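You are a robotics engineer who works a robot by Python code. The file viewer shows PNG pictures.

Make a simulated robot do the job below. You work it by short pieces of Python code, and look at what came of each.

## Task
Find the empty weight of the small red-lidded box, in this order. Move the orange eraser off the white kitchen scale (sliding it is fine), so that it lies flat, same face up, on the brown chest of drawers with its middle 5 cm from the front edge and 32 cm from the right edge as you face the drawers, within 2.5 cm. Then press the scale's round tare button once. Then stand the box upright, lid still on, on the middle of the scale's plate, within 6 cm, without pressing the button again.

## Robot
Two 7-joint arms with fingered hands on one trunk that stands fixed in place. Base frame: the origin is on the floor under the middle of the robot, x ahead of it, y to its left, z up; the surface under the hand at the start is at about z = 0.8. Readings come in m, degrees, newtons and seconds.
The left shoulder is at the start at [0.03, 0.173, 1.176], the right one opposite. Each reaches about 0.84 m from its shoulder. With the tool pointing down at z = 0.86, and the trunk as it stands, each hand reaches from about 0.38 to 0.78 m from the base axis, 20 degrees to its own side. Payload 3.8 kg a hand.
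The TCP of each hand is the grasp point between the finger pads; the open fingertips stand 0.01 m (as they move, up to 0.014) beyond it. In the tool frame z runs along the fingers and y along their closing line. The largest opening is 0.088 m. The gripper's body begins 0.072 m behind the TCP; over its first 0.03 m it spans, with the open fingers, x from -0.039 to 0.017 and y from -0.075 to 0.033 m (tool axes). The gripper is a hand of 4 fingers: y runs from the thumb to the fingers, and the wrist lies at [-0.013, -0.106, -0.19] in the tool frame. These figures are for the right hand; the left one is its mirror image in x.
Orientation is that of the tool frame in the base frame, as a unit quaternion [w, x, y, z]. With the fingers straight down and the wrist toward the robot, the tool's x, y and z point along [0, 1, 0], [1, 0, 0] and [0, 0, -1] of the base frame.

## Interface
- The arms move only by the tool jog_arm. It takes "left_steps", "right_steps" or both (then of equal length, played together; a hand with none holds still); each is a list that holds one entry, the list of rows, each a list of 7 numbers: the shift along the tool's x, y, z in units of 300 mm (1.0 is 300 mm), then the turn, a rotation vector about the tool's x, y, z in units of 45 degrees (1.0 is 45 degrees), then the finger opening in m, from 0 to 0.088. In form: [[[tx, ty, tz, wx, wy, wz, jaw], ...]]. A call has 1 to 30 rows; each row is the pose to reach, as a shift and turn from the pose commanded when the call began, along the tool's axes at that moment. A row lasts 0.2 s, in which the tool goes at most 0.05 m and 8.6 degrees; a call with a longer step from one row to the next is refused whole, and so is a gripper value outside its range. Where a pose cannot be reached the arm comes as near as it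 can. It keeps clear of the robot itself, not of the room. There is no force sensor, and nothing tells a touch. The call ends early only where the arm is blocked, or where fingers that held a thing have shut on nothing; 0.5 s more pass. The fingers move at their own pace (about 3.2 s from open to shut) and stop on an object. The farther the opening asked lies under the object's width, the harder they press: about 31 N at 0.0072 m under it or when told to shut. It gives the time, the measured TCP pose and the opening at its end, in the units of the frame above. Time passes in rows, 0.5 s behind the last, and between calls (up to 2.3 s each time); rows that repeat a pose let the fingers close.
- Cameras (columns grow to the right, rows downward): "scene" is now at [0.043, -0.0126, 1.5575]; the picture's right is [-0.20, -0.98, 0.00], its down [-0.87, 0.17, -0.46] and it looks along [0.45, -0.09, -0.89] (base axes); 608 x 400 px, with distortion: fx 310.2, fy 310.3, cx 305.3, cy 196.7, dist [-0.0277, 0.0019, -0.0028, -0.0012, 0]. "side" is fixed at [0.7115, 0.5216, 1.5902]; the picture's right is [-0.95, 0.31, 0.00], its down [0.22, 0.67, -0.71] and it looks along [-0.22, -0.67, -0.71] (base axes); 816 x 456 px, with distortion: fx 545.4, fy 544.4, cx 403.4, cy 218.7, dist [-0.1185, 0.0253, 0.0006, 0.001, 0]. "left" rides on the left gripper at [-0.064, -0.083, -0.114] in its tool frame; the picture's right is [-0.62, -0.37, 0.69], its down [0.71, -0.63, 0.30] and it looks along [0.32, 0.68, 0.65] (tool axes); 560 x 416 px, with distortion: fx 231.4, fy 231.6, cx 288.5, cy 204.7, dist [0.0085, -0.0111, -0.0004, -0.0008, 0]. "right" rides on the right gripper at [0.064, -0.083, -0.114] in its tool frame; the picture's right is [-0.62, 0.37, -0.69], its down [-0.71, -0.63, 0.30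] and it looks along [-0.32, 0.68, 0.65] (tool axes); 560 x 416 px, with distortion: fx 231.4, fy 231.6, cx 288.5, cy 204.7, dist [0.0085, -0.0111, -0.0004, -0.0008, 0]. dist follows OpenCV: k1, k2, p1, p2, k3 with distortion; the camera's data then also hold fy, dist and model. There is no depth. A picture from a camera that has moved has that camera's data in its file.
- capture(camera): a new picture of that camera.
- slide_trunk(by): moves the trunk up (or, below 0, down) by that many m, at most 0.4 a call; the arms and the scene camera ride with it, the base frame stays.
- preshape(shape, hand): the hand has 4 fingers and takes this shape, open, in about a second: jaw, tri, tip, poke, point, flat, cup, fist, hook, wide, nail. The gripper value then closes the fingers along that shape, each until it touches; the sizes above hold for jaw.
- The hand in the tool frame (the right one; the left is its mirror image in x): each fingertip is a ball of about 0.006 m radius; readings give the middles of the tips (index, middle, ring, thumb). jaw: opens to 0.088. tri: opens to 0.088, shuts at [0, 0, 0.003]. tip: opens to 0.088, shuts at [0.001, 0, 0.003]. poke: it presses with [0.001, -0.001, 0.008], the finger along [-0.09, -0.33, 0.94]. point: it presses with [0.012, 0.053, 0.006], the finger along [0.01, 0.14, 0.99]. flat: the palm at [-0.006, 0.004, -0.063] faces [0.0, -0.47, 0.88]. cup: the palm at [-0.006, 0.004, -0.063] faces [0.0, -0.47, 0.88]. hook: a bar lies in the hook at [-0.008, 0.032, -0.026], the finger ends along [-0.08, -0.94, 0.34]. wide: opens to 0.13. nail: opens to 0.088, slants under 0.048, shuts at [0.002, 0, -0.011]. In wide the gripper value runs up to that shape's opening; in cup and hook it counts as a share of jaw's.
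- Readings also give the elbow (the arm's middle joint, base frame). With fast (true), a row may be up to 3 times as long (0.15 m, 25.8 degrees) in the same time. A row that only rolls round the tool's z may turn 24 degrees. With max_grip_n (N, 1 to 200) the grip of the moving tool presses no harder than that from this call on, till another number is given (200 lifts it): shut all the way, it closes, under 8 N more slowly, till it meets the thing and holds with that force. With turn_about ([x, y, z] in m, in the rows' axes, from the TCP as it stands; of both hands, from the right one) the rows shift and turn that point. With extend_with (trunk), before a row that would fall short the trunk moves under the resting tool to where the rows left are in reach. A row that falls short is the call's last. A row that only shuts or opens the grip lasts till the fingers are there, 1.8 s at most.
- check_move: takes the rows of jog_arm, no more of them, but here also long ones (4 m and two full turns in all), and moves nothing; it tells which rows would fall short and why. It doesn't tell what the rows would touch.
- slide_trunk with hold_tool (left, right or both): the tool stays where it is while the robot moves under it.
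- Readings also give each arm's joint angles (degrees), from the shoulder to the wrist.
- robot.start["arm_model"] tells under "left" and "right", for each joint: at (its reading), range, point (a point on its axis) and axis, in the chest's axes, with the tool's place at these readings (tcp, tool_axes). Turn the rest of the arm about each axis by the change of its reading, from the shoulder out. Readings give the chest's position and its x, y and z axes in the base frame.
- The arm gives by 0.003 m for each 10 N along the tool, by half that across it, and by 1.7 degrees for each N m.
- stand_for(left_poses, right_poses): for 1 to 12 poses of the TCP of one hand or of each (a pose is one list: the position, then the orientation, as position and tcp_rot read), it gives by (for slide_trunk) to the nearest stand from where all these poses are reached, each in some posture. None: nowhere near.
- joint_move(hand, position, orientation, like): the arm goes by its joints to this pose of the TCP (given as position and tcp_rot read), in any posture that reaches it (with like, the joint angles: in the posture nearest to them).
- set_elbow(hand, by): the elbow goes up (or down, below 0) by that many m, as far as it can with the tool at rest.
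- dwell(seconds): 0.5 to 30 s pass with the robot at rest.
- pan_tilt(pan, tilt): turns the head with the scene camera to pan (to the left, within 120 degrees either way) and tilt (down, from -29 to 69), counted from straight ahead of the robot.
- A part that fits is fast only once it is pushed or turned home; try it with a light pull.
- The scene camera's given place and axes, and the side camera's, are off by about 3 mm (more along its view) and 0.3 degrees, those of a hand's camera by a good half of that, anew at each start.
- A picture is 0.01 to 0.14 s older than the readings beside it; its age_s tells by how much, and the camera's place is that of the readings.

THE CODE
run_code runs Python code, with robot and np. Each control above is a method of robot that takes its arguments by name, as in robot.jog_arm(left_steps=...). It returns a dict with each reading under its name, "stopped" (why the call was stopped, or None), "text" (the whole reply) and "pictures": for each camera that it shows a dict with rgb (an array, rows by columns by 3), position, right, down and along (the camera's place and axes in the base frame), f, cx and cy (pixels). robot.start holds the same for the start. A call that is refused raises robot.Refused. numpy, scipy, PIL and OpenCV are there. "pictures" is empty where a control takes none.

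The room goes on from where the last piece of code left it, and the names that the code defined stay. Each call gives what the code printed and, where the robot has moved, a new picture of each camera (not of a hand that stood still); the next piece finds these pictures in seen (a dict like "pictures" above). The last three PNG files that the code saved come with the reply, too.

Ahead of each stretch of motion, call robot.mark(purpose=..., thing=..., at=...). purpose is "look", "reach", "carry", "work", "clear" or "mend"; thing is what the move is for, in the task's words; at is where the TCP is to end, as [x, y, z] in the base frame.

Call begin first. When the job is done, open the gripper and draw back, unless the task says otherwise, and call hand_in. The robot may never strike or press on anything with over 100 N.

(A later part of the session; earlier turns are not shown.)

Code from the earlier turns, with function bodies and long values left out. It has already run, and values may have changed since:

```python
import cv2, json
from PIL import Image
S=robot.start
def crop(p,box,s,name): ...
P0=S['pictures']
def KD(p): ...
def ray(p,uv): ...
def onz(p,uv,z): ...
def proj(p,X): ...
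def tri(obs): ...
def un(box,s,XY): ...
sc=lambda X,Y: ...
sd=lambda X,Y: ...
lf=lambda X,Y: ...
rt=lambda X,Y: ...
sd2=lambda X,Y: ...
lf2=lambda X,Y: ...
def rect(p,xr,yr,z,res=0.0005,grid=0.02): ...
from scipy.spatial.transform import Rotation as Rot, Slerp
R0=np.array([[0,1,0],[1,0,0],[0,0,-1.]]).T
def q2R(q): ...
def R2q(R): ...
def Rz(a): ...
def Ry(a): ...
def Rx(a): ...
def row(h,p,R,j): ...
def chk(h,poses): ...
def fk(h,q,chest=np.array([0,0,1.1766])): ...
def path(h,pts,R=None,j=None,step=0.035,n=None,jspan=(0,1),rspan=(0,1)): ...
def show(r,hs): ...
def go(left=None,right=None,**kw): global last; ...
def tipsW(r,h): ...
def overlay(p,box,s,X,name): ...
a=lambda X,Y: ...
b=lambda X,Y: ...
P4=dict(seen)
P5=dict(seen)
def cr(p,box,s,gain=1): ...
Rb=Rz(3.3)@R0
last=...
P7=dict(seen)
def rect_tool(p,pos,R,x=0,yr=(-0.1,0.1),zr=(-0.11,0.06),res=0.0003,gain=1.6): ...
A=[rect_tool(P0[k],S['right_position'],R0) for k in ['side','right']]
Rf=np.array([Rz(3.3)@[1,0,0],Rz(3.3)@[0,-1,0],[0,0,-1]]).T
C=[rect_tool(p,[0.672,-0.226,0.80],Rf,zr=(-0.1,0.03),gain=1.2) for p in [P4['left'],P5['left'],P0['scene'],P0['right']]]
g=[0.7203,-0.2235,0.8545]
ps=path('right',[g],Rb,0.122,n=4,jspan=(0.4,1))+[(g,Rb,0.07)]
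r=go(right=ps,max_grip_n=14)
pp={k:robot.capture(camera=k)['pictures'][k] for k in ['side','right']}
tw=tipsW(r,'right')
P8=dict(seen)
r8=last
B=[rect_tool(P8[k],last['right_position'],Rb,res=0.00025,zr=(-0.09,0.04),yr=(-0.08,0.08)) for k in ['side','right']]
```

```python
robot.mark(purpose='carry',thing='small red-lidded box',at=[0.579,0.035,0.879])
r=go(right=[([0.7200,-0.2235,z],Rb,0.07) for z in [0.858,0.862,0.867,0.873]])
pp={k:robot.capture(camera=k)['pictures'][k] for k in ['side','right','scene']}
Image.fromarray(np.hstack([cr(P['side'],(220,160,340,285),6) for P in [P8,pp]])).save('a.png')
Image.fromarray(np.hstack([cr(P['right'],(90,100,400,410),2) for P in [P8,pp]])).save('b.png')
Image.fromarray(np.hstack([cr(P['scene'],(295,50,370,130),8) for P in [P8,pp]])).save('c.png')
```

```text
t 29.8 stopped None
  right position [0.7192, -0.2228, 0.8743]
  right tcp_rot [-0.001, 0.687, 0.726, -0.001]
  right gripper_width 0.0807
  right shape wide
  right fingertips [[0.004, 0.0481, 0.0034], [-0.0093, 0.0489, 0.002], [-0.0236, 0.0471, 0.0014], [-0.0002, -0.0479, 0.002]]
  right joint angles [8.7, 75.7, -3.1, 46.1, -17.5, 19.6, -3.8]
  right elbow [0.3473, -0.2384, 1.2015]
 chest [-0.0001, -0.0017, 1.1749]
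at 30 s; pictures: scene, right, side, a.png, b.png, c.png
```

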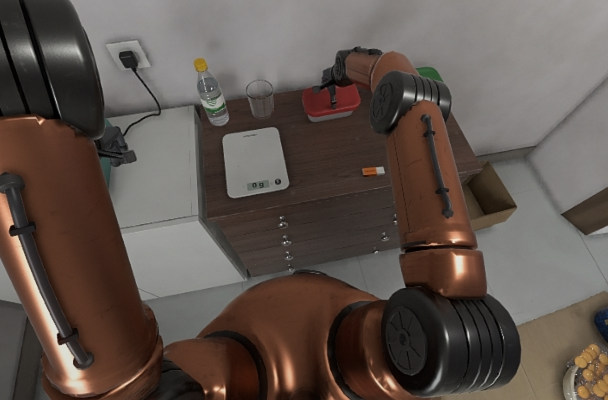

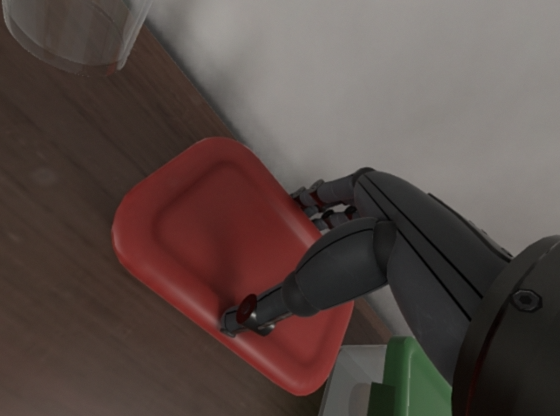

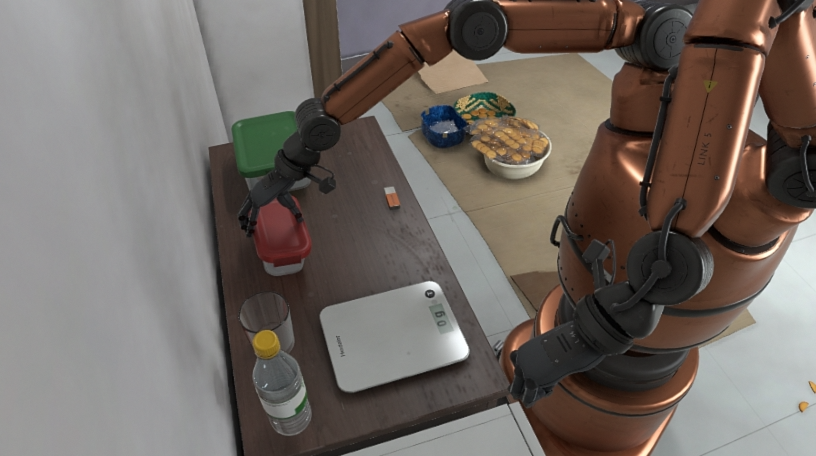

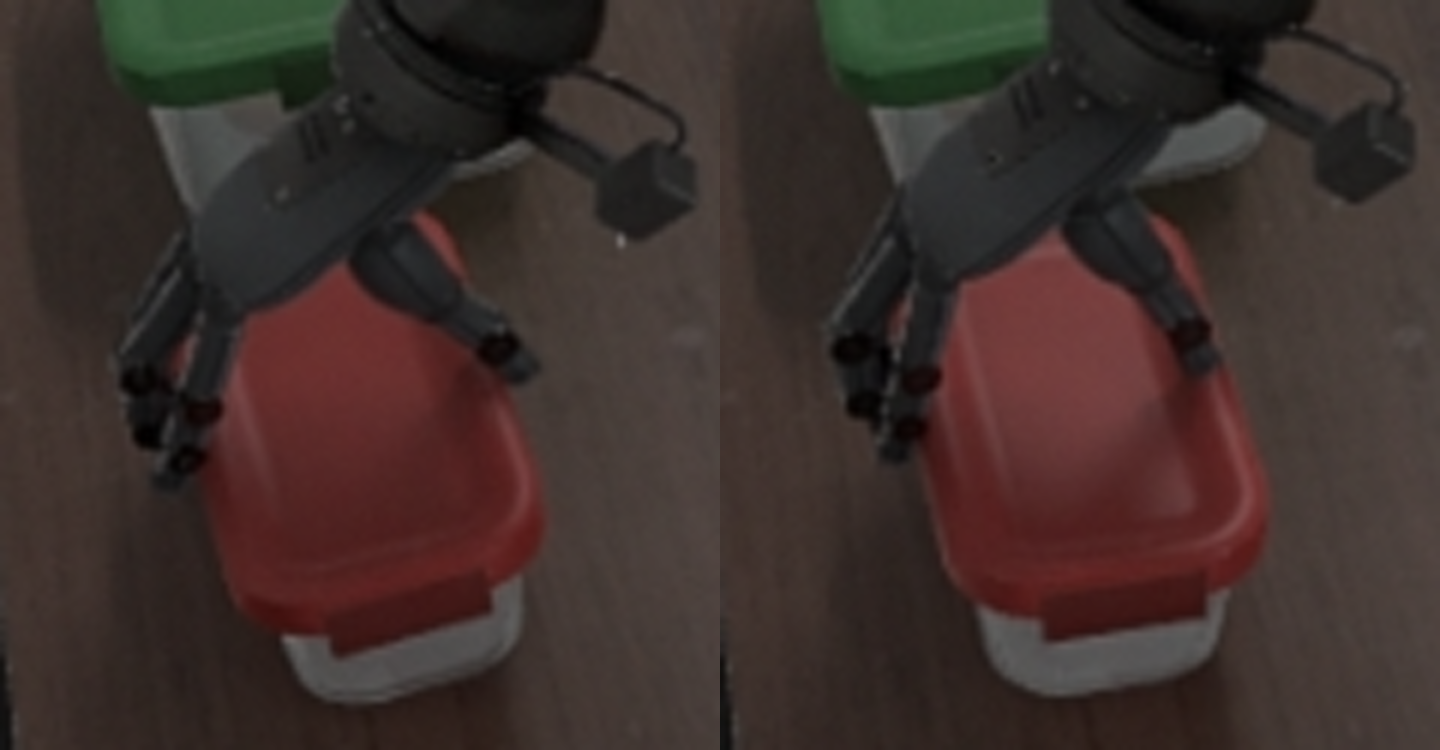

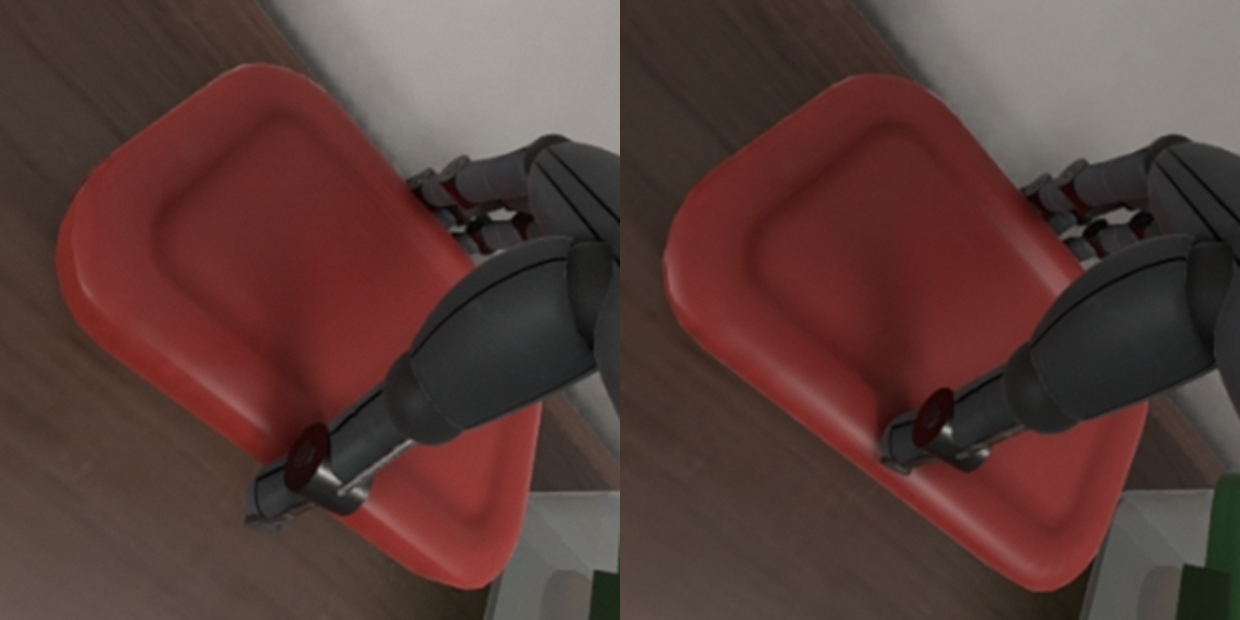

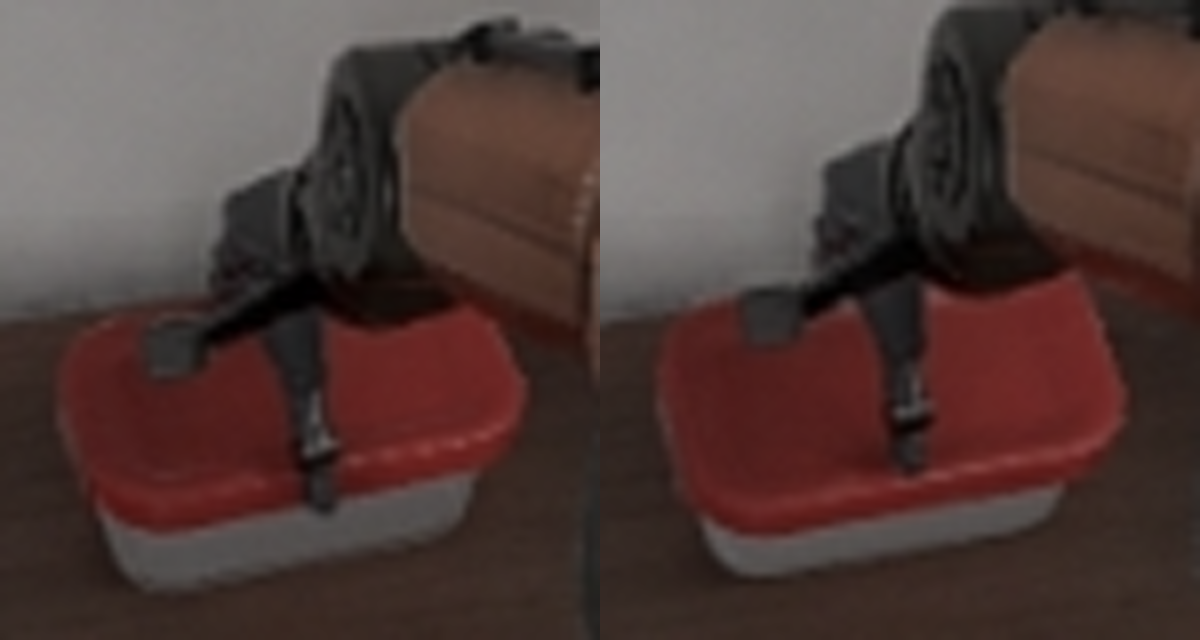

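```python
P9=dict(seen); r9=last
robot.mark(purpose='mend',thing='small red-lidded box',at=[0.72,-0.2235,0.873])
r=go(right=[([0.7200,-0.2235,0.873],Rb,0.13)])
pp={k:robot.capture(camera=k)['pictures'][k] for k in ['side','right','scene']}
Image.fromarray(np.vstack([np.hstack([rect(P[k],(0.64,0.80),(-0.34,-0.09),0.867) for k in ['right','side','scene']]) for P in [P7,pp]])).save('b.png')
Image.fromarray(np.vstack([np.hstack([cr(P['right'],(190,270,320,415),5,2.0) for P in Q]) for Q in [[P0,P8],[P9,pp]]])).save('a.png')
```

```text
t 30.8 stopped None
  right position [0.7192, -0.2235, 0.8736]
  right tcp_rot [0.0, 0.687, 0.726, 0.0]
  right gripper_width 0.1295
  right shape wide
  right fingertips [[0.0048, 0.0699, -0.0116], [-0.0097, 0.0709, -0.011], [-0.0236, 0.0718, -0.0137], [-0.0004, -0.0708, -0.0134]]
  right joint angles [8.8, 75.7, -3.1, 46.2, -17.5, 19.4, -3.9]
  right elbow [0.3473, -0.2384, 1.2015]
 chest [-0.0001, -0.0017, 1.1749]
at 31 s; pictures: scene, right, side, b.png, a.png
```

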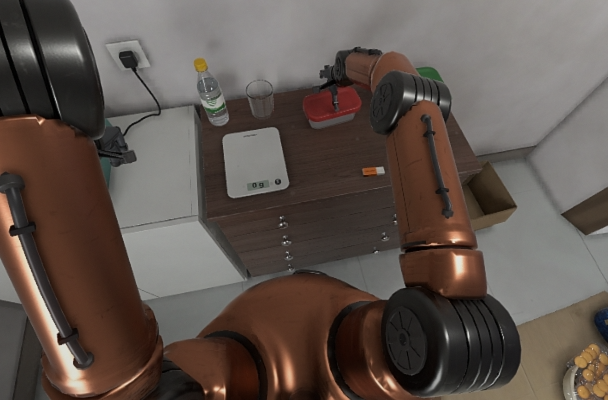

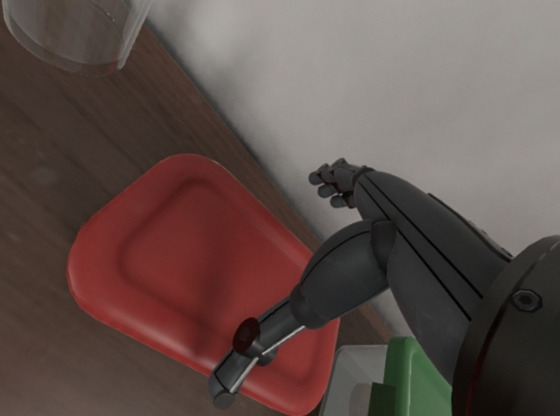

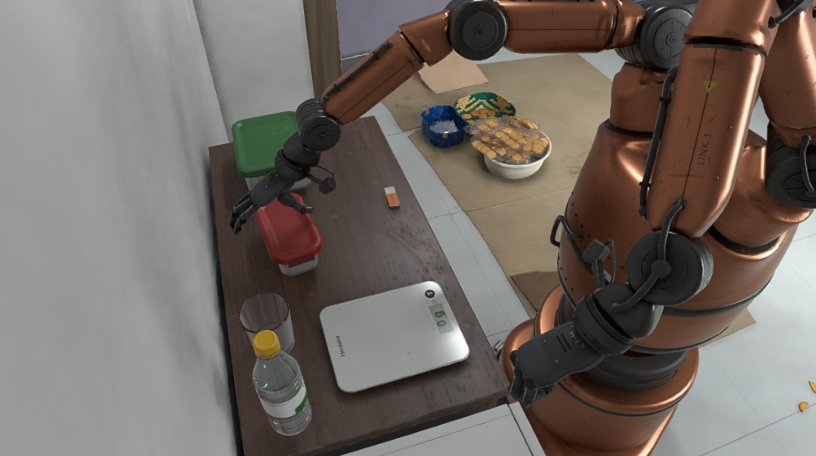

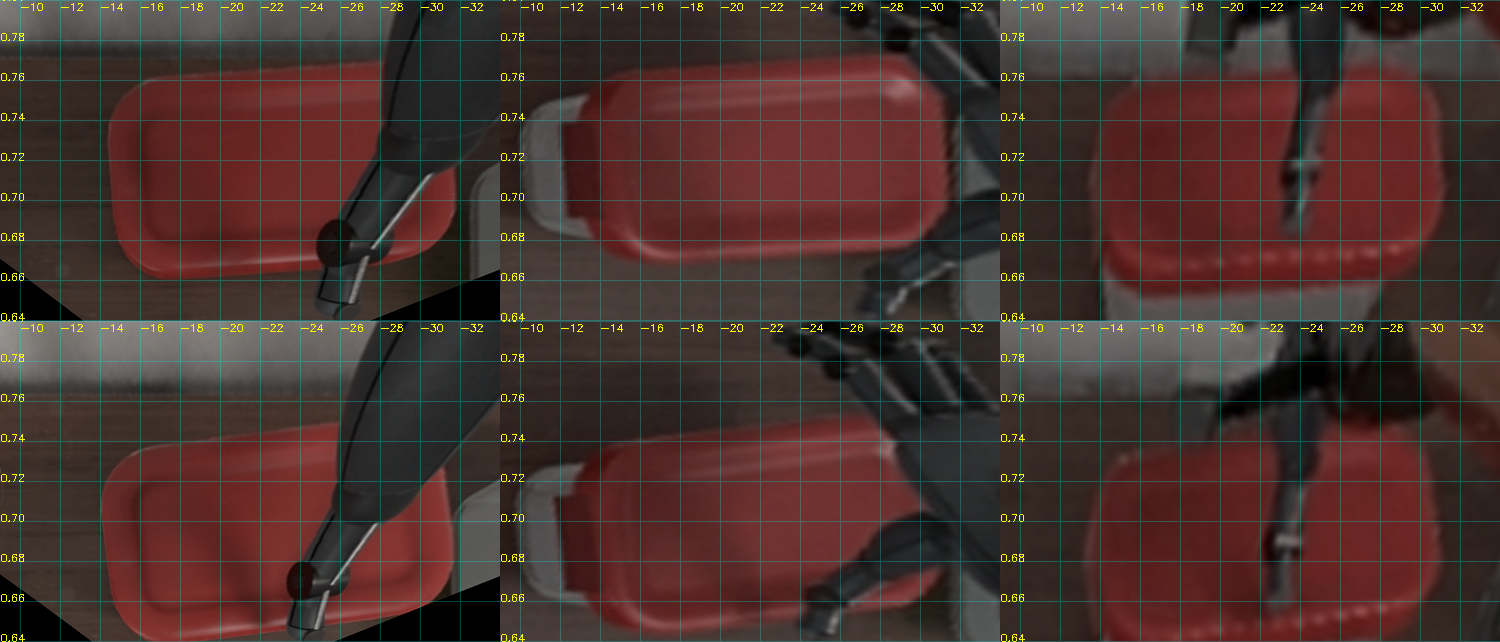

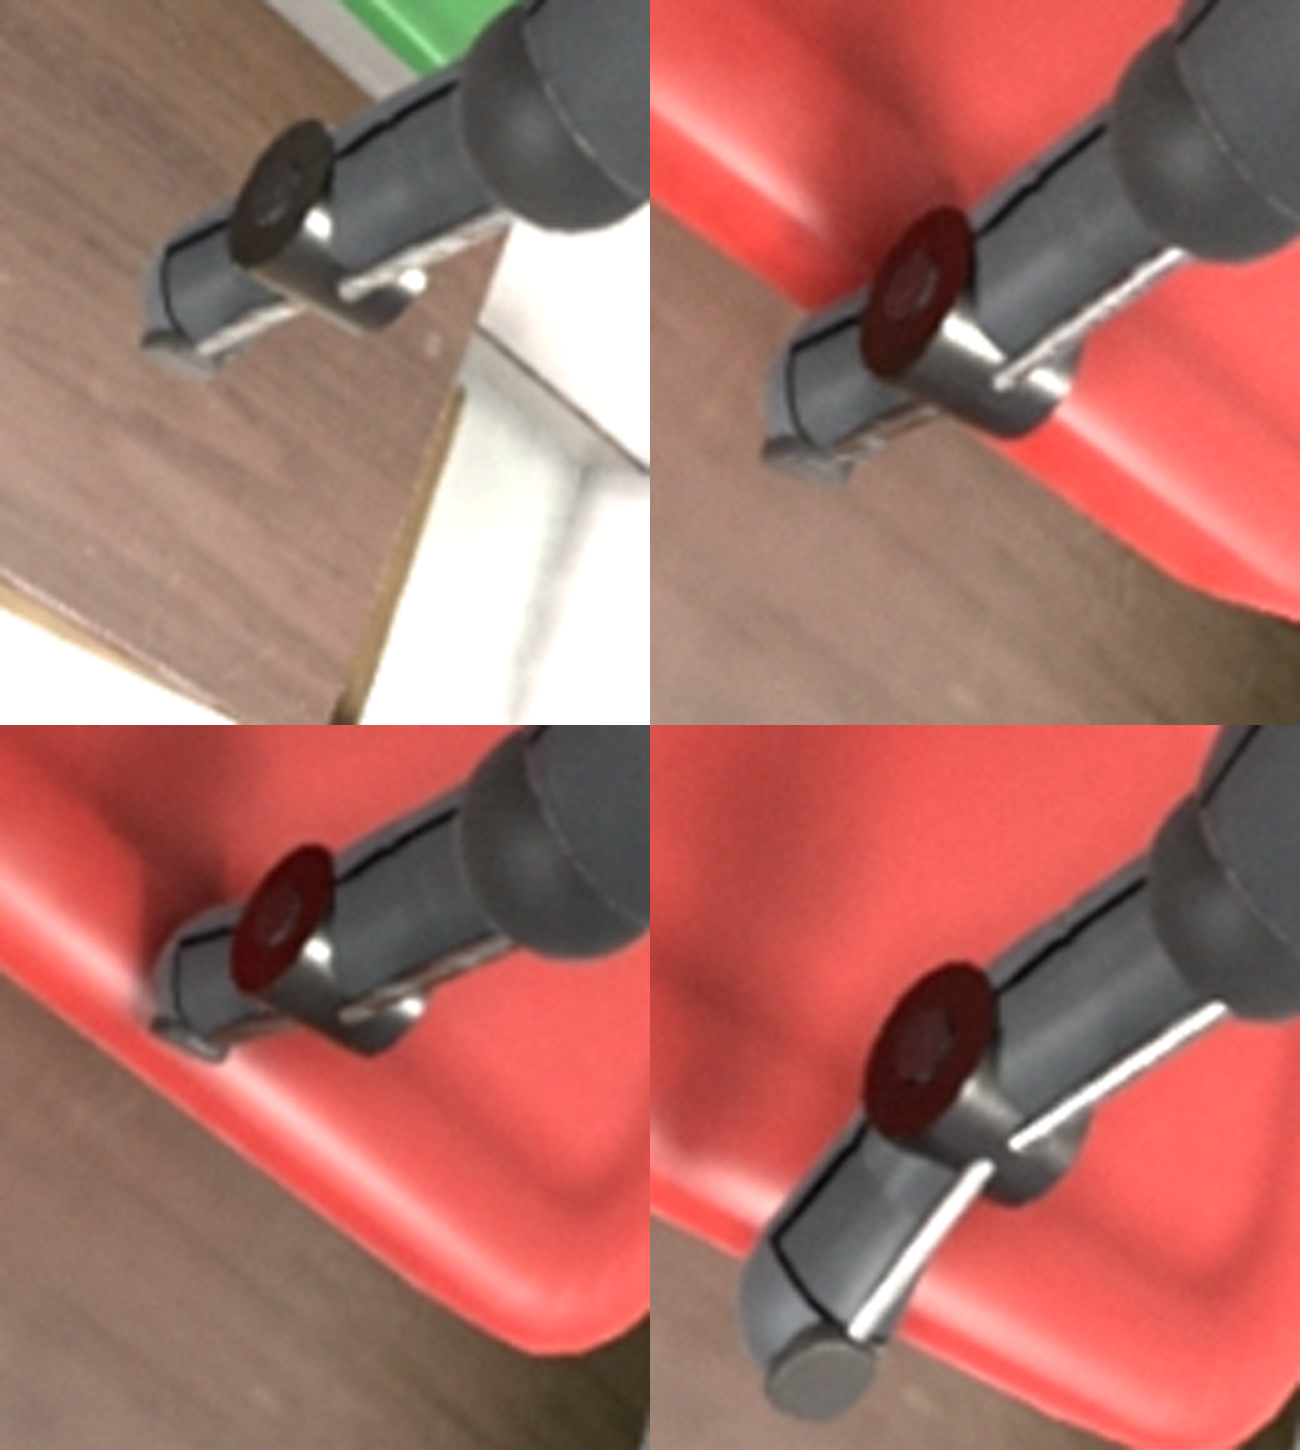

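```python
P10=dict(seen); r10=last
from scipy.optimize import least_squares
from scipy.spatial import ConvexHull
from scipy.ndimage import gaussian_filter, map_coordinates
def redpts(p,c=(0.71,-0.225,0.86)):
    im=gaussian_filter(p['rgb'].astype(float),(0.6,0.6,0))
    sc_=im[...,0]-0.5*(im[...,1]+im[...,2])
    m=((sc_>42)&(im[...,1]-im[...,2]<9)).astype(np.uint8)
    n,l,st,cc=cv2.connectedComponentsWithStats(m)
    keep=np.zeros_like(m)
    big=st[1:,4].max()
    for i in range(1,n):
        if st[i,4]>0.08*big: keep[l==i]=1
    cs,_=cv2.findContours(keep,cv2.RETR_EXTERNAL,cv2.CHAIN_APPROX_NONE)
    pts=np.vstack([c_[:,0] for c_ in cs]).astype(float)
    H=ConvexHull(pts); D=pts@H.equations[:,:2].T+H.equations[:,2]; k=D.argmax(1); nrm=H.equations[k,:2]
    ok=(D.max(1)>-1.3)&(pts[:,0]>2)&(pts[:,1]>2)&(pts[:,0]<m.shape[1]-3)&(pts[:,1]<m.shape[0]-3)
    o=pts+3*nrm; col=np.stack([map_coordinates(im[...,i],[o[:,1],o[:,0]],order=1,mode='nearest') for i in range(3)],1)
    hand=(col[:,0]-col[:,2]<8)&(col.mean(1)<85)
    return (pts+0.45*nrm)[ok&~hand]
def lidpts(sh,pose):
    a,b,rc,z0,z1,re=sh; out=[]
    th=np.radians(np.linspace(0,90,8))
    prof=[(0,z0)]+[(re*(1-np.cos(t)),z1-re+re*np.sin(t)) for t in np.radians([0,22,45,68,90])]
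    for ins,z in prof:
        for sx in (1,-1):
            for sy in (1,-1):
                out.append(np.stack([sx*(a-rc+(rc-ins)*np.cos(th)),sy*(b-rc+(rc-ins)*np.sin(th)),np.full(8,z-0.8)],1))
    X=np.vstack(out); pose=list(pose)+[0,0,0]
    return X@(Rz(pose[2])@Ry(pose[4])@Rx(pose[5])).T+[pose[0],pose[1],0.8+pose[3]]
def adj(p,e):
    B=np.array([p['right'],p['down'],p['along']]).T; B2=B@Rot.from_rotvec(e[3:]).as_matrix()
    q=dict(p); q['position']=p['position']+B@e[:3]; q['right'],q['down'],q['along']=B2.T; return q
def resid(p,pts,X):
    H=ConvexHull(proj(p,X)); return (pts@H.equations[:,:2].T+H.equations[:,2]).max(1)
views=[(P0,'right',0),(P7,'right',0),(P0,'side',0),(P0,'scene',0),(P4,'left',0),(P8,'right',1),(P8,'side',1),(P10,'right',2),(P10,'side',2)]
V=[(P[k],k,i,redpts(P[k])) for P,k,i in views]; cams=['right','left','side','scene']
def f(x):
    sh=x[:6]; po=x[6:15].reshape(3,3); E=x[15:39].reshape(4,6); out=[]
    for p,k,i,pts in V: out.append(resid(adj(p,E[cams.index(k)]),pts,lidpts(sh,po[i]))*0.7)
    for j,k in enumerate(cams):
        s=0.55 if j<2 else 1; out.append(E[j]/(s*np.array([.002,.002,.003,.004,.004,.004])))
    return np.concatenate(out)
x0=np.r_[0.0485,0.086,0.028,0.851,0.869,0.004, 0.72,-0.226,3.3, 0.716,-0.226,3.3, 0.699,-0.223,6.5,np.zeros(24)]
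sol=least_squares(f,x0,loss='soft_l1',f_scale=0.7,x_scale=np.r_[[.001]*6,[.001,.001,1]*3,[.001]*24],diff_step=None,max_nfev=40)
print(sol.x[:6].round(4),sol.x[6:15].round(4)); Ecam=dict(zip(cams,sol.x[15:].reshape(4,6))); print(sol.x[15:].reshape(4,6).round(4),np.abs(sol.fun).mean())
SH=sol.x[:6]
def fitpose(P,ks,x0,free6=True):
    W=[(adj(P[k],Ecam[k]),redpts(P[k])) for k in ks]
    s=least_squares(lambda x:np.concatenate([resid(p,q,lidpts(SH,x)) for p,q in W]),x0,loss='soft_l1',f_scale=.7,x_scale=[.001,.001,1,.001,1,1][:len(x0)])
    return s.x,np.abs(s.fun).mean()
p9,e=fitpose(P9,['right','side'],[0.725,-0.226,3.3,0.005,-9,0]); print('P9',p9.round(4),e)
def inbox(X,pose):
    pose=list(pose)+[0,0,0]; return (X-[pose[0],pose[1],0.8+pose[3]])@(Rz(pose[2])@Ry(pose[4])@Rx(pose[5]))
print(inbox(tipsW(r9,'right'),p9).round(4)); print(inbox(tipsW(r8,'right'),sol.x[9:12]).round(4))
ims=[]
for p,k,i,pts in [V[1],V[4],V[5],V[7]]:
    im=p['rgb'].astype(np.uint8).copy(); uv=proj(adj(p,Ecam[k]),lidpts(SH,sol.x[6+3*i:9+3*i])); H=ConvexHull(uv)
    cv2.polylines(im,[np.round(uv[H.vertices]).astype(np.int32)],True,(0,255,0),1)
    for u,v in pts[::3]: im[int(round(v)),int(round(u))]=(255,255,0)
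    ims.append(im)
Image.fromarray(np.vstack([np.hstack(ims[:2]),np.hstack(ims[2:])])).save('a.png')
Image.fromarray(np.hstack([rect(P0[k],(0.56,0.84),(-0.50,-0.28),0.893) for k in ['right','side','scene']])).save('b.png')
```

```text
[0.0487 0.0852 0.0302 0.8545 0.8692 0.0015] [ 0.7177 -0.2303  3.7552  0.7151 -0.2291  3.833   0.6967 -0.2272  6.9437]
[[ 0.     -0.0021  0.0015 -0.0035  0.0065  0.0021]
 [ 0.0006 -0.0003  0.0003  0.0002  0.0009  0.0006]
 [ 0.0011 -0.0002 -0.0168  0.0016  0.0037  0.003 ]
 [ 0.0005  0.0003 -0.0034  0.0015  0.0036  0.0002]] 0.5120178913029122
P9 [ 7.2010e-01 -2.2800e-01  1.9028e+00  4.0000e-03 -8.3240e+00 -2.7960e-01] 0.6189979983654401
[[ 0.0565  0.01    0.0593]
 [ 0.0578 -0.0033  0.0604]
 [ 0.0564 -0.0176  0.0612]
 [-0.0382  0.0036  0.0748]]
[[ 0.0579  0.0097  0.0595]
 [ 0.0538 -0.0045  0.0583]
 [ 0.0532 -0.018   0.0609]
 [-0.0538  0.0059  0.0633]]
at 31 s; pictures: a.png, b.png
```

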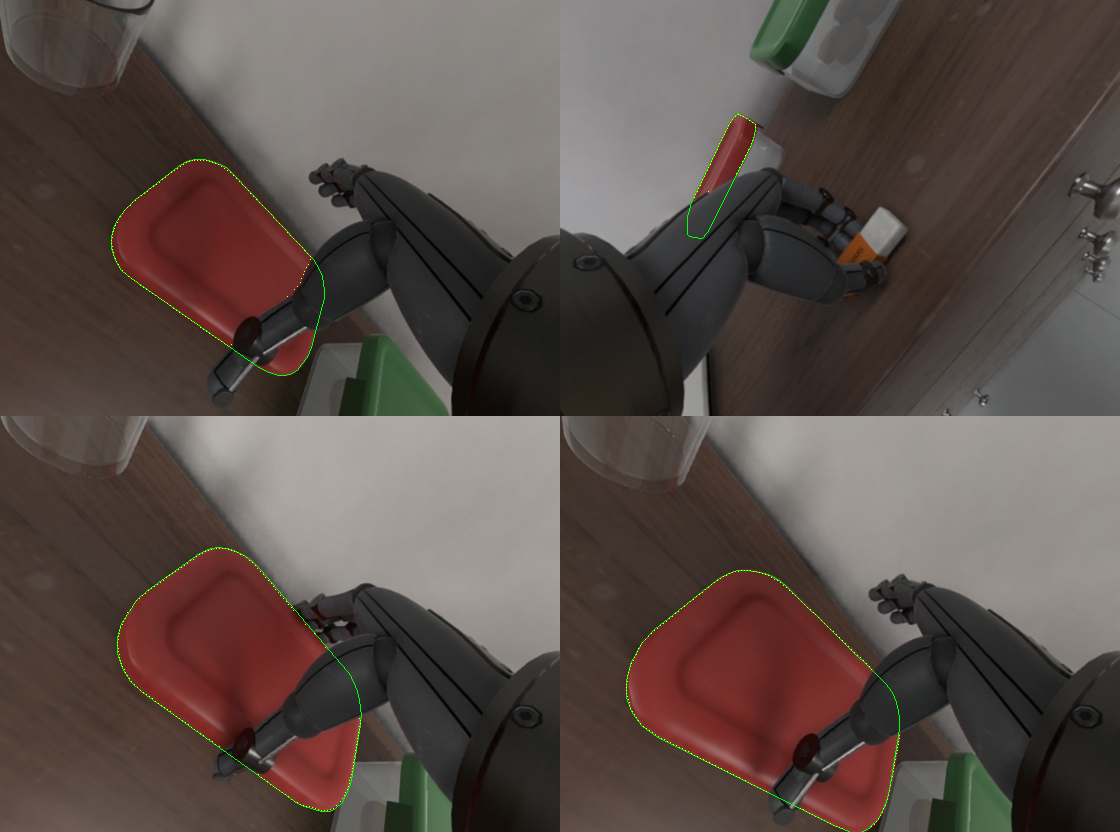

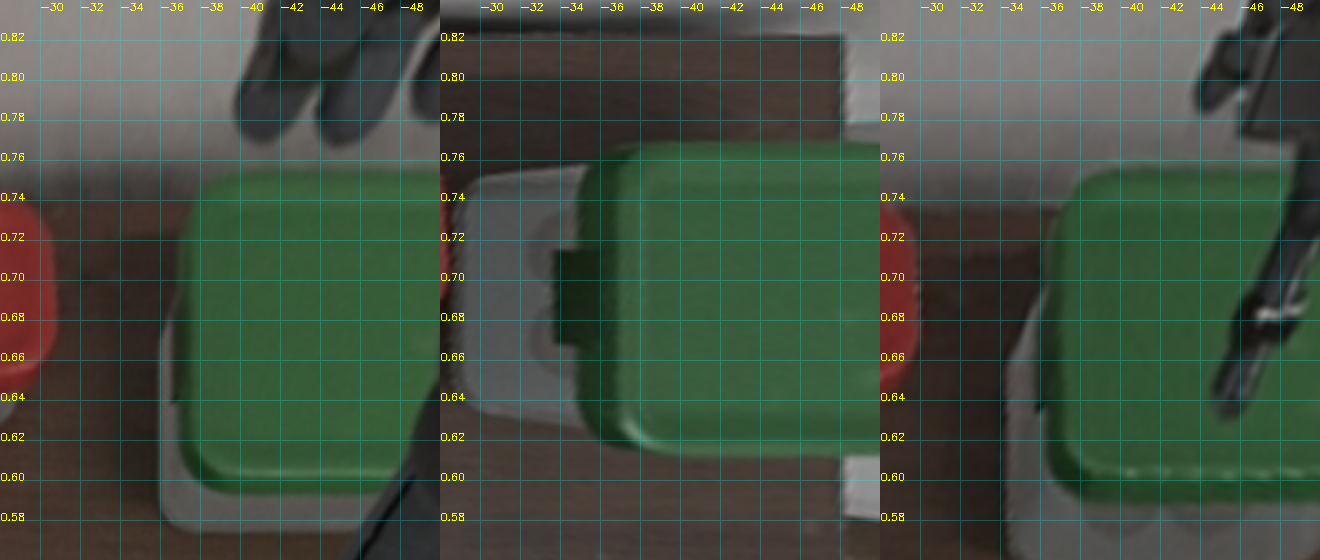

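```python
print('white cabinet corner',tri([(P0['scene'],np.array([199,215.5])),(P0['side'],np.array([518.5,402.]))]))
Rg=Rz(6.9)@Ry(-3.5)@R0
print(Rg[:,2])
g=np.array([0.6967,-0.2265,0.8585])+Rz(6.9)@[-0.005,0.003,0]
robot.mark(purpose='mend',thing='small red-lidded box',at=[float(v) for v in g])
ps=path('right',[[g[0]+0.003,g[1],0.873],g],Rg,0.125,n=5,jspan=(0.7,1))+[(g,Rg,0.0)]
r=go(right=ps,max_grip_n=8)
pp={k:robot.capture(camera=k)['pictures'][k] for k in ['side','right']}
pb,e=fitpose(pp,['right','side'],[0.695,-0.227,7,0,0,0]); print(pb.round(4),e); print(inbox(tipsW(r,'right'),pb).round(4))
B=[rect_tool(pp[k],r['right_position'],Rg,res=0.00025,zr=(-0.09,0.04),yr=(-0.08,0.08)) for k in ['side','right']]
Image.fromarray(np.hstack(B)).save('a.png')
```

```text
white cabinet corner (array([0.4247, 0.2037, 0.8028]), [array([-1.6,  1.5]), array([-3.1, -1.9])])
[ 0.06060639  0.00733418 -0.9981348 ]
t 34.4 stopped None
  right position [0.6915, -0.2236, 0.8589]
  right tcp_rot [0.021, 0.662, 0.749, 0.023]
  right gripper_width 0.0961
  right shape wide
  right fingertips [[0.0052, 0.0543, -0.001], [-0.0095, 0.0533, 0.0032], [-0.0237, 0.0539, -0.0019], [0.0007, -0.0532, -0.0007]]
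  right joint angles [11.6, 70.3, -1.1, 62.0, -19.7, 6.1, -7.1]
  right elbow [0.3369, -0.2577, 1.2253]
 chest [-0.0003, -0.0017, 1.1749]
[ 6.9160e-01 -2.2670e-01  5.6717e+00  2.0000e-04 -6.2830e-01 -3.0090e-01] 0.667092714707899
[[ 0.0549  0.0093  0.0625]
 [ 0.0545 -0.0054  0.0582]
 [ 0.0552 -0.0196  0.0632]
 [-0.0523  0.0022  0.0566]]
at 34 s; pictures: scene, right, side, a.png
```

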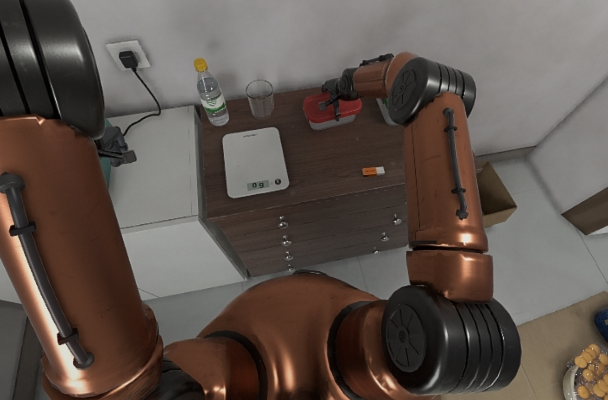

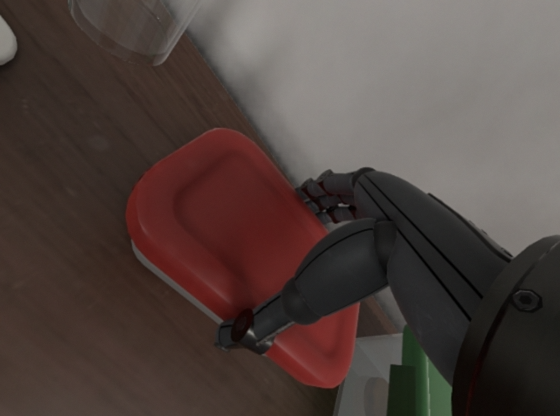

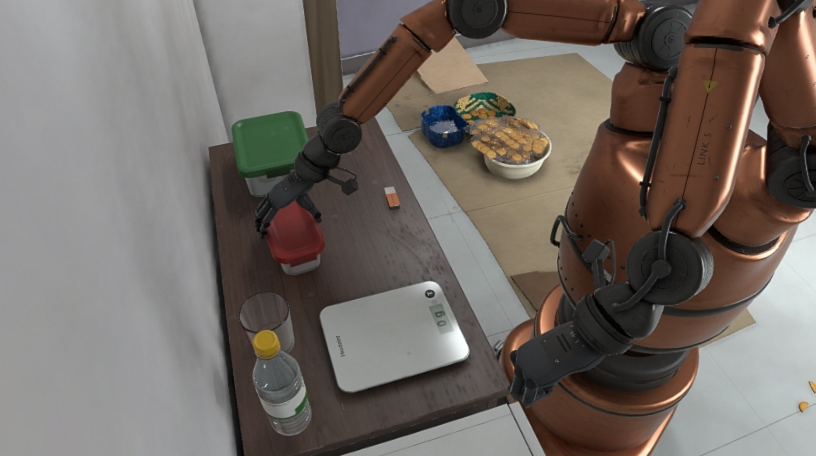

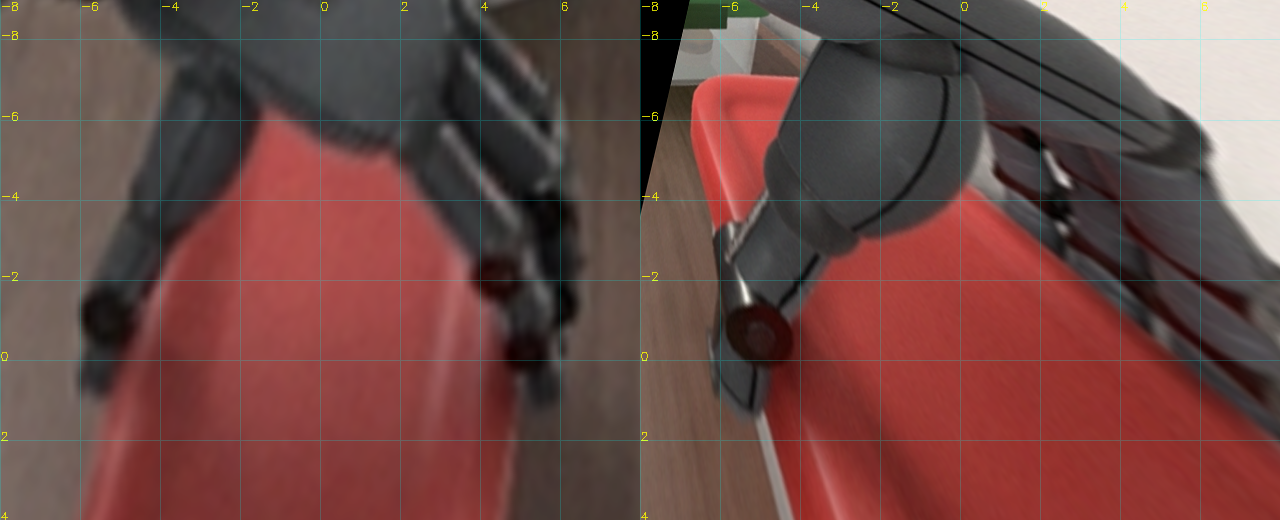

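```python
P11=dict(seen); r11=last; pb11=pb
robot.mark(purpose='carry',thing='small red-lidded box',at=[0.576,0.035,0.877])
r=go(right=[(g+d,Rg,0.0) for d in np.array([[0,0,0.002],[0,0,0.005],[-0.001,0.001,0.009],[-0.003,0.003,0.012]])])
pp={k:robot.capture(camera=k)['pictures'][k] for k in ['side','right','scene']}
pb,e=fitpose(pp,['right','side'],[0.69,-0.225,6,0.01,0,0]); print(pb.round(4),e); print(inbox(tipsW(r,'right'),pb).round(4))
Image.fromarray(np.hstack([cr(P['side'],(235,160,355,285),6) for P in [P11,pp]])).save('a.png')
Image.fromarray(np.hstack([cr(P['right'],(90,100,400,410),2) for P in [P11,pp]])).save('b.png')
```

```text
t 35.7 stopped None
  right position [0.6886, -0.2203, 0.8713]
  right tcp_rot [0.021, 0.662, 0.749, 0.023]
  right gripper_width 0.0961
  right shape wide
  right fingertips [[0.0052, 0.0543, -0.001], [-0.0095, 0.0533, 0.0032], [-0.0228, 0.0536, -0.0002], [0.0007, -0.0532, -0.0007]]
  right joint angles [10.4, 68.0, -2.1, 64.8, -19.2, 5.6, -6.3]
  right elbow [0.3376, -0.2583, 1.2403]
 chest [0.0, -0.0018, 1.1749]
[ 0.6884 -0.2247  5.336   0.011  -0.1868 -0.9405] 0.6032031599942385
[[ 0.0548  0.0101  0.0647]
 [ 0.0545 -0.0046  0.0602]
 [ 0.055  -0.0179  0.0634]
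 [-0.0523  0.0025  0.0579]]
at 36 s; pictures: scene, right, side, a.png, b.png
```

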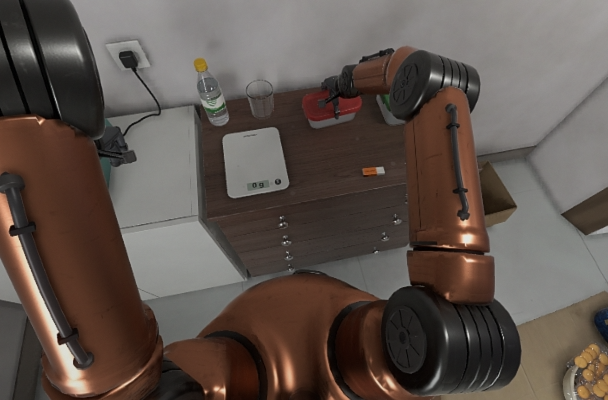

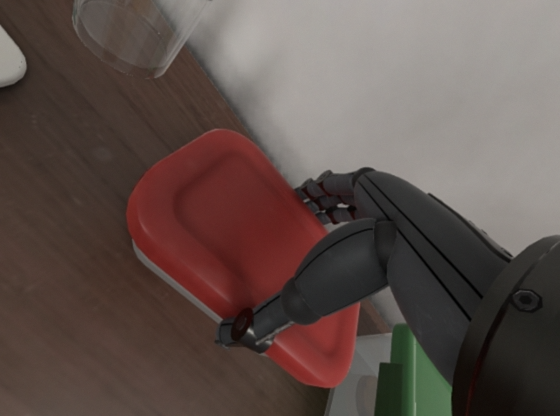

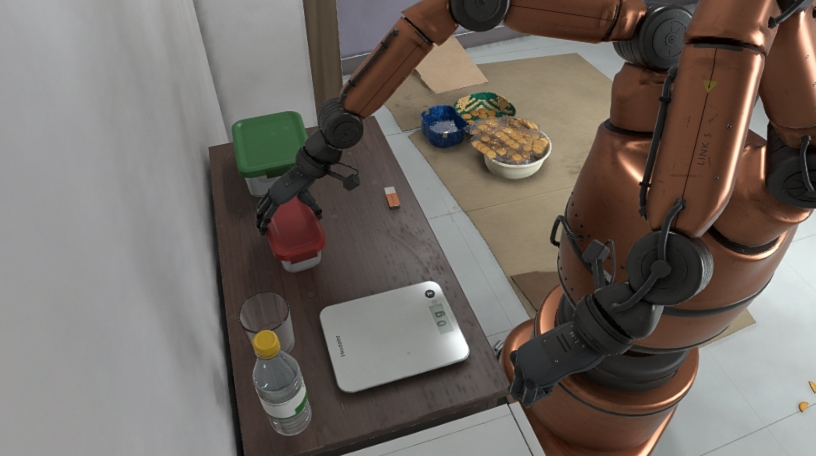

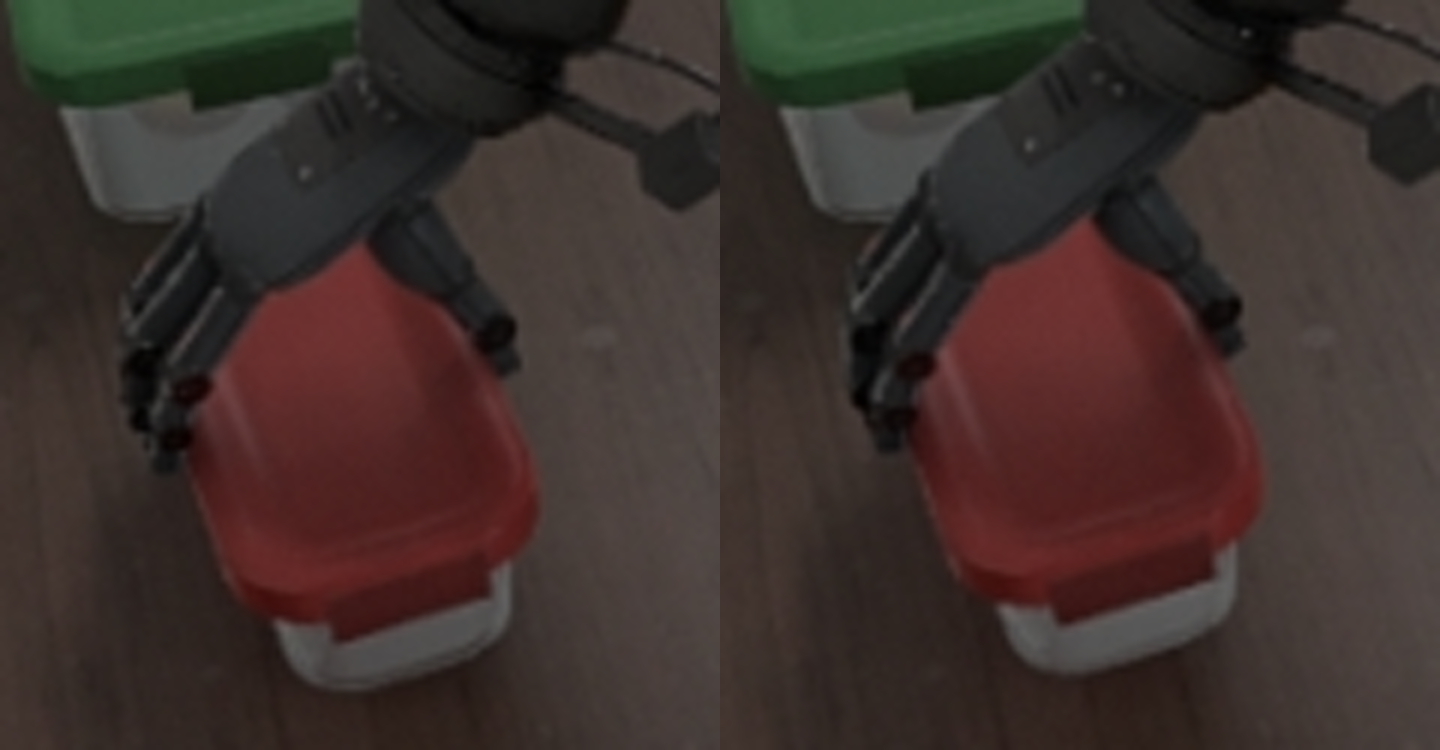

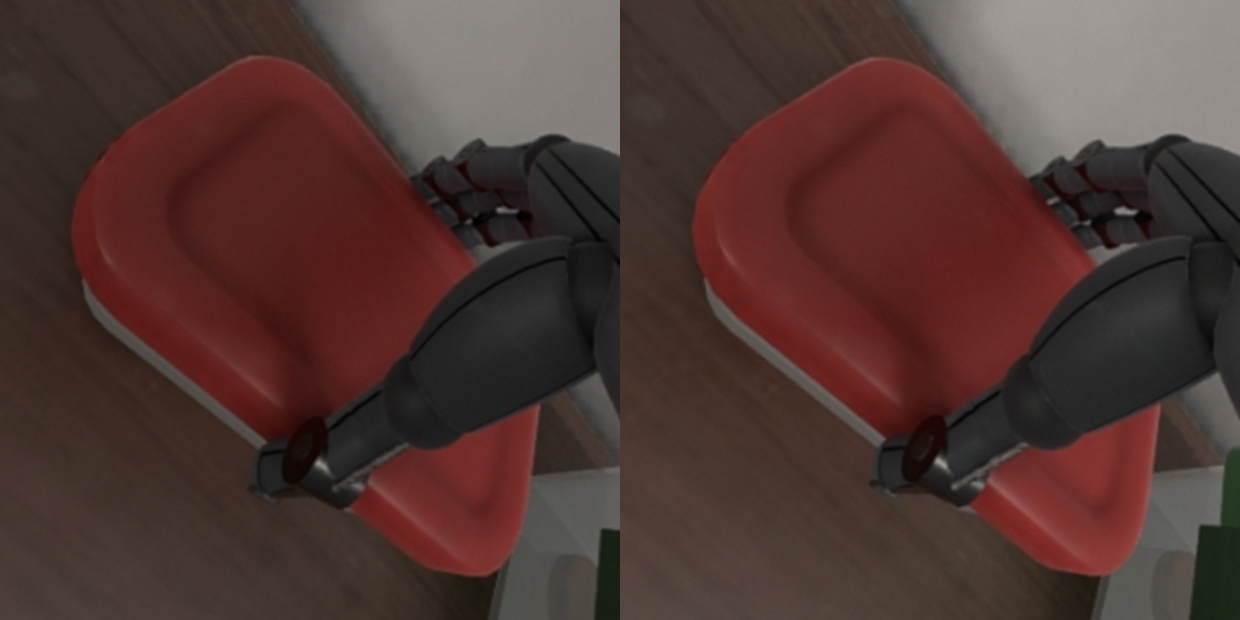

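```python
Rp=Rz(1.8)@Ry(-3.5)@R0
gp=np.array([0.573,0.035,0.8775])
ps=path('right',[[0.66,-0.21,0.915],[0.585,-0.13,0.905],[0.573,0.035,0.905],[0.573,0.035,0.905],gp],Rp,0.0,n=20,rspan=(0,0.85))
print(np.array([p[0] for p in ps]).round(3))
c=chk('right',ps)
ok=all((p[2]>0.891 and p[0]<0.645) for p,_,_ in ps if -0.15<p[1]<0.02)
print(ok)
if ok and 'every row is in reach' in c['text']: r=go(right=ps)
```

```text
[[ 0.687 -0.221  0.872]
 [ 0.683 -0.219  0.877]
 [ 0.677 -0.214  0.883]
 [ 0.668 -0.206  0.889]
 [ 0.658 -0.195  0.895]
 [ 0.647 -0.18   0.898]
 [ 0.636 -0.163  0.901]
 [ 0.626 -0.144  0.903]
 [ 0.616 -0.123  0.904]
 [ 0.607 -0.102  0.905]
 [ 0.599 -0.08   0.905]
 [ 0.593 -0.058  0.905]
 [ 0.587 -0.037  0.904]
 [ 0.582 -0.018  0.903]
 [ 0.578  0.     0.901]
 [ 0.576  0.016  0.899]
 [ 0.574  0.029  0.894]
 [ 0.573  0.034  0.886]
 [ 0.573  0.035  0.88 ]
 [ 0.573  0.035  0.878]]
every row is in reach
right fingertips at the last pose, as now bent (base frame): [[0.626, 0.042, 0.883], [0.626, 0.027, 0.879], [0.626, 0.013, 0.883], [0.52, 0.034, 0.876]]
True
t 40.0 stopped None
  right position [0.5728, 0.0342, 0.8775]
  right tcp_rot [0.02, 0.696, 0.718, 0.023]
  right gripper_width 0.0961
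  right shape wide
  right fingertips [[0.0052, 0.0543, -0.001], [-0.0095, 0.0533, 0.0032], [-0.0228, 0.0536, -0.0002], [0.0002, -0.0524, -0.0013]]
  right joint angles [-44.5, 75.2, -36.2, 92.5, 18.9, -8.9, 13.2]
  right elbow [0.274, 0.0038, 1.2962]
 chest [-0.0001, -0.0016, 1.1749]
at 40 s; pictures: scene, right, side
```

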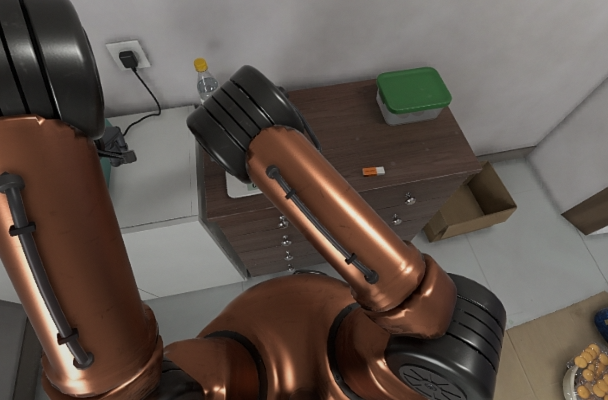

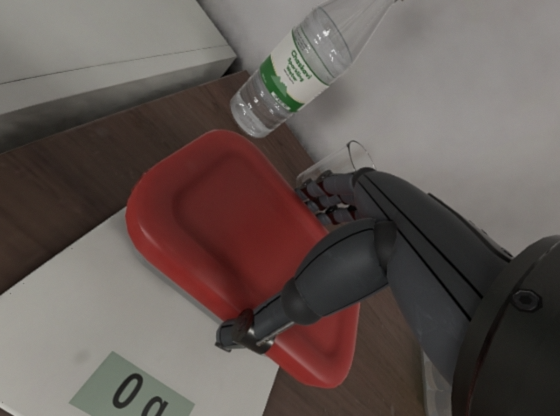

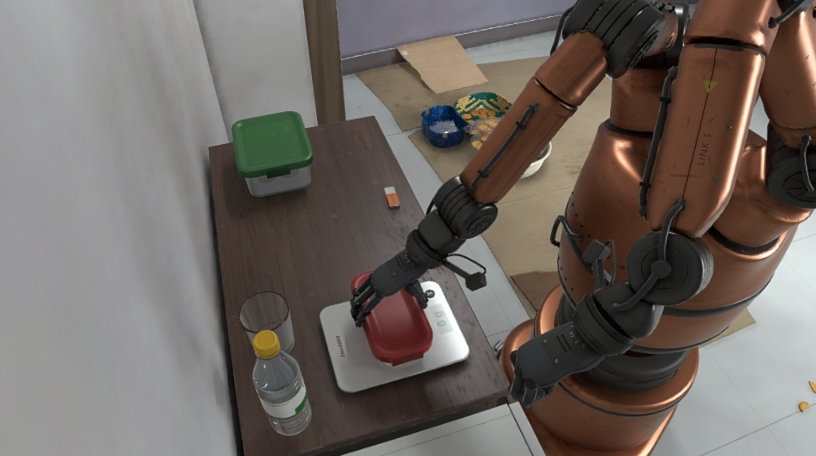

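```python
gp=np.array([0.573,0.035,0.8752])
r=go(right=[(gp,Rp,0.0)])
```

```text
t 40.4 stopped None
  right position [0.5722, 0.0356, 0.8769]
  right tcp_rot [0.021, 0.696, 0.717, 0.024]
  right gripper_width 0.0961
  right shape wide
  right fingertips [[0.0052, 0.0543, -0.001], [-0.0095, 0.0533, 0.0032], [-0.0225, 0.0534, -0.0013], [0.0002, -0.0524, -0.0013]]
  right joint angles [-44.4, 75.4, -36.2, 92.5, 18.9, -9.1, 13.2]
  right elbow [0.2715, 0.004, 1.2976]
 chest [-0.0003, -0.0017, 1.1749]
at 40 s; pictures: scene, side
```

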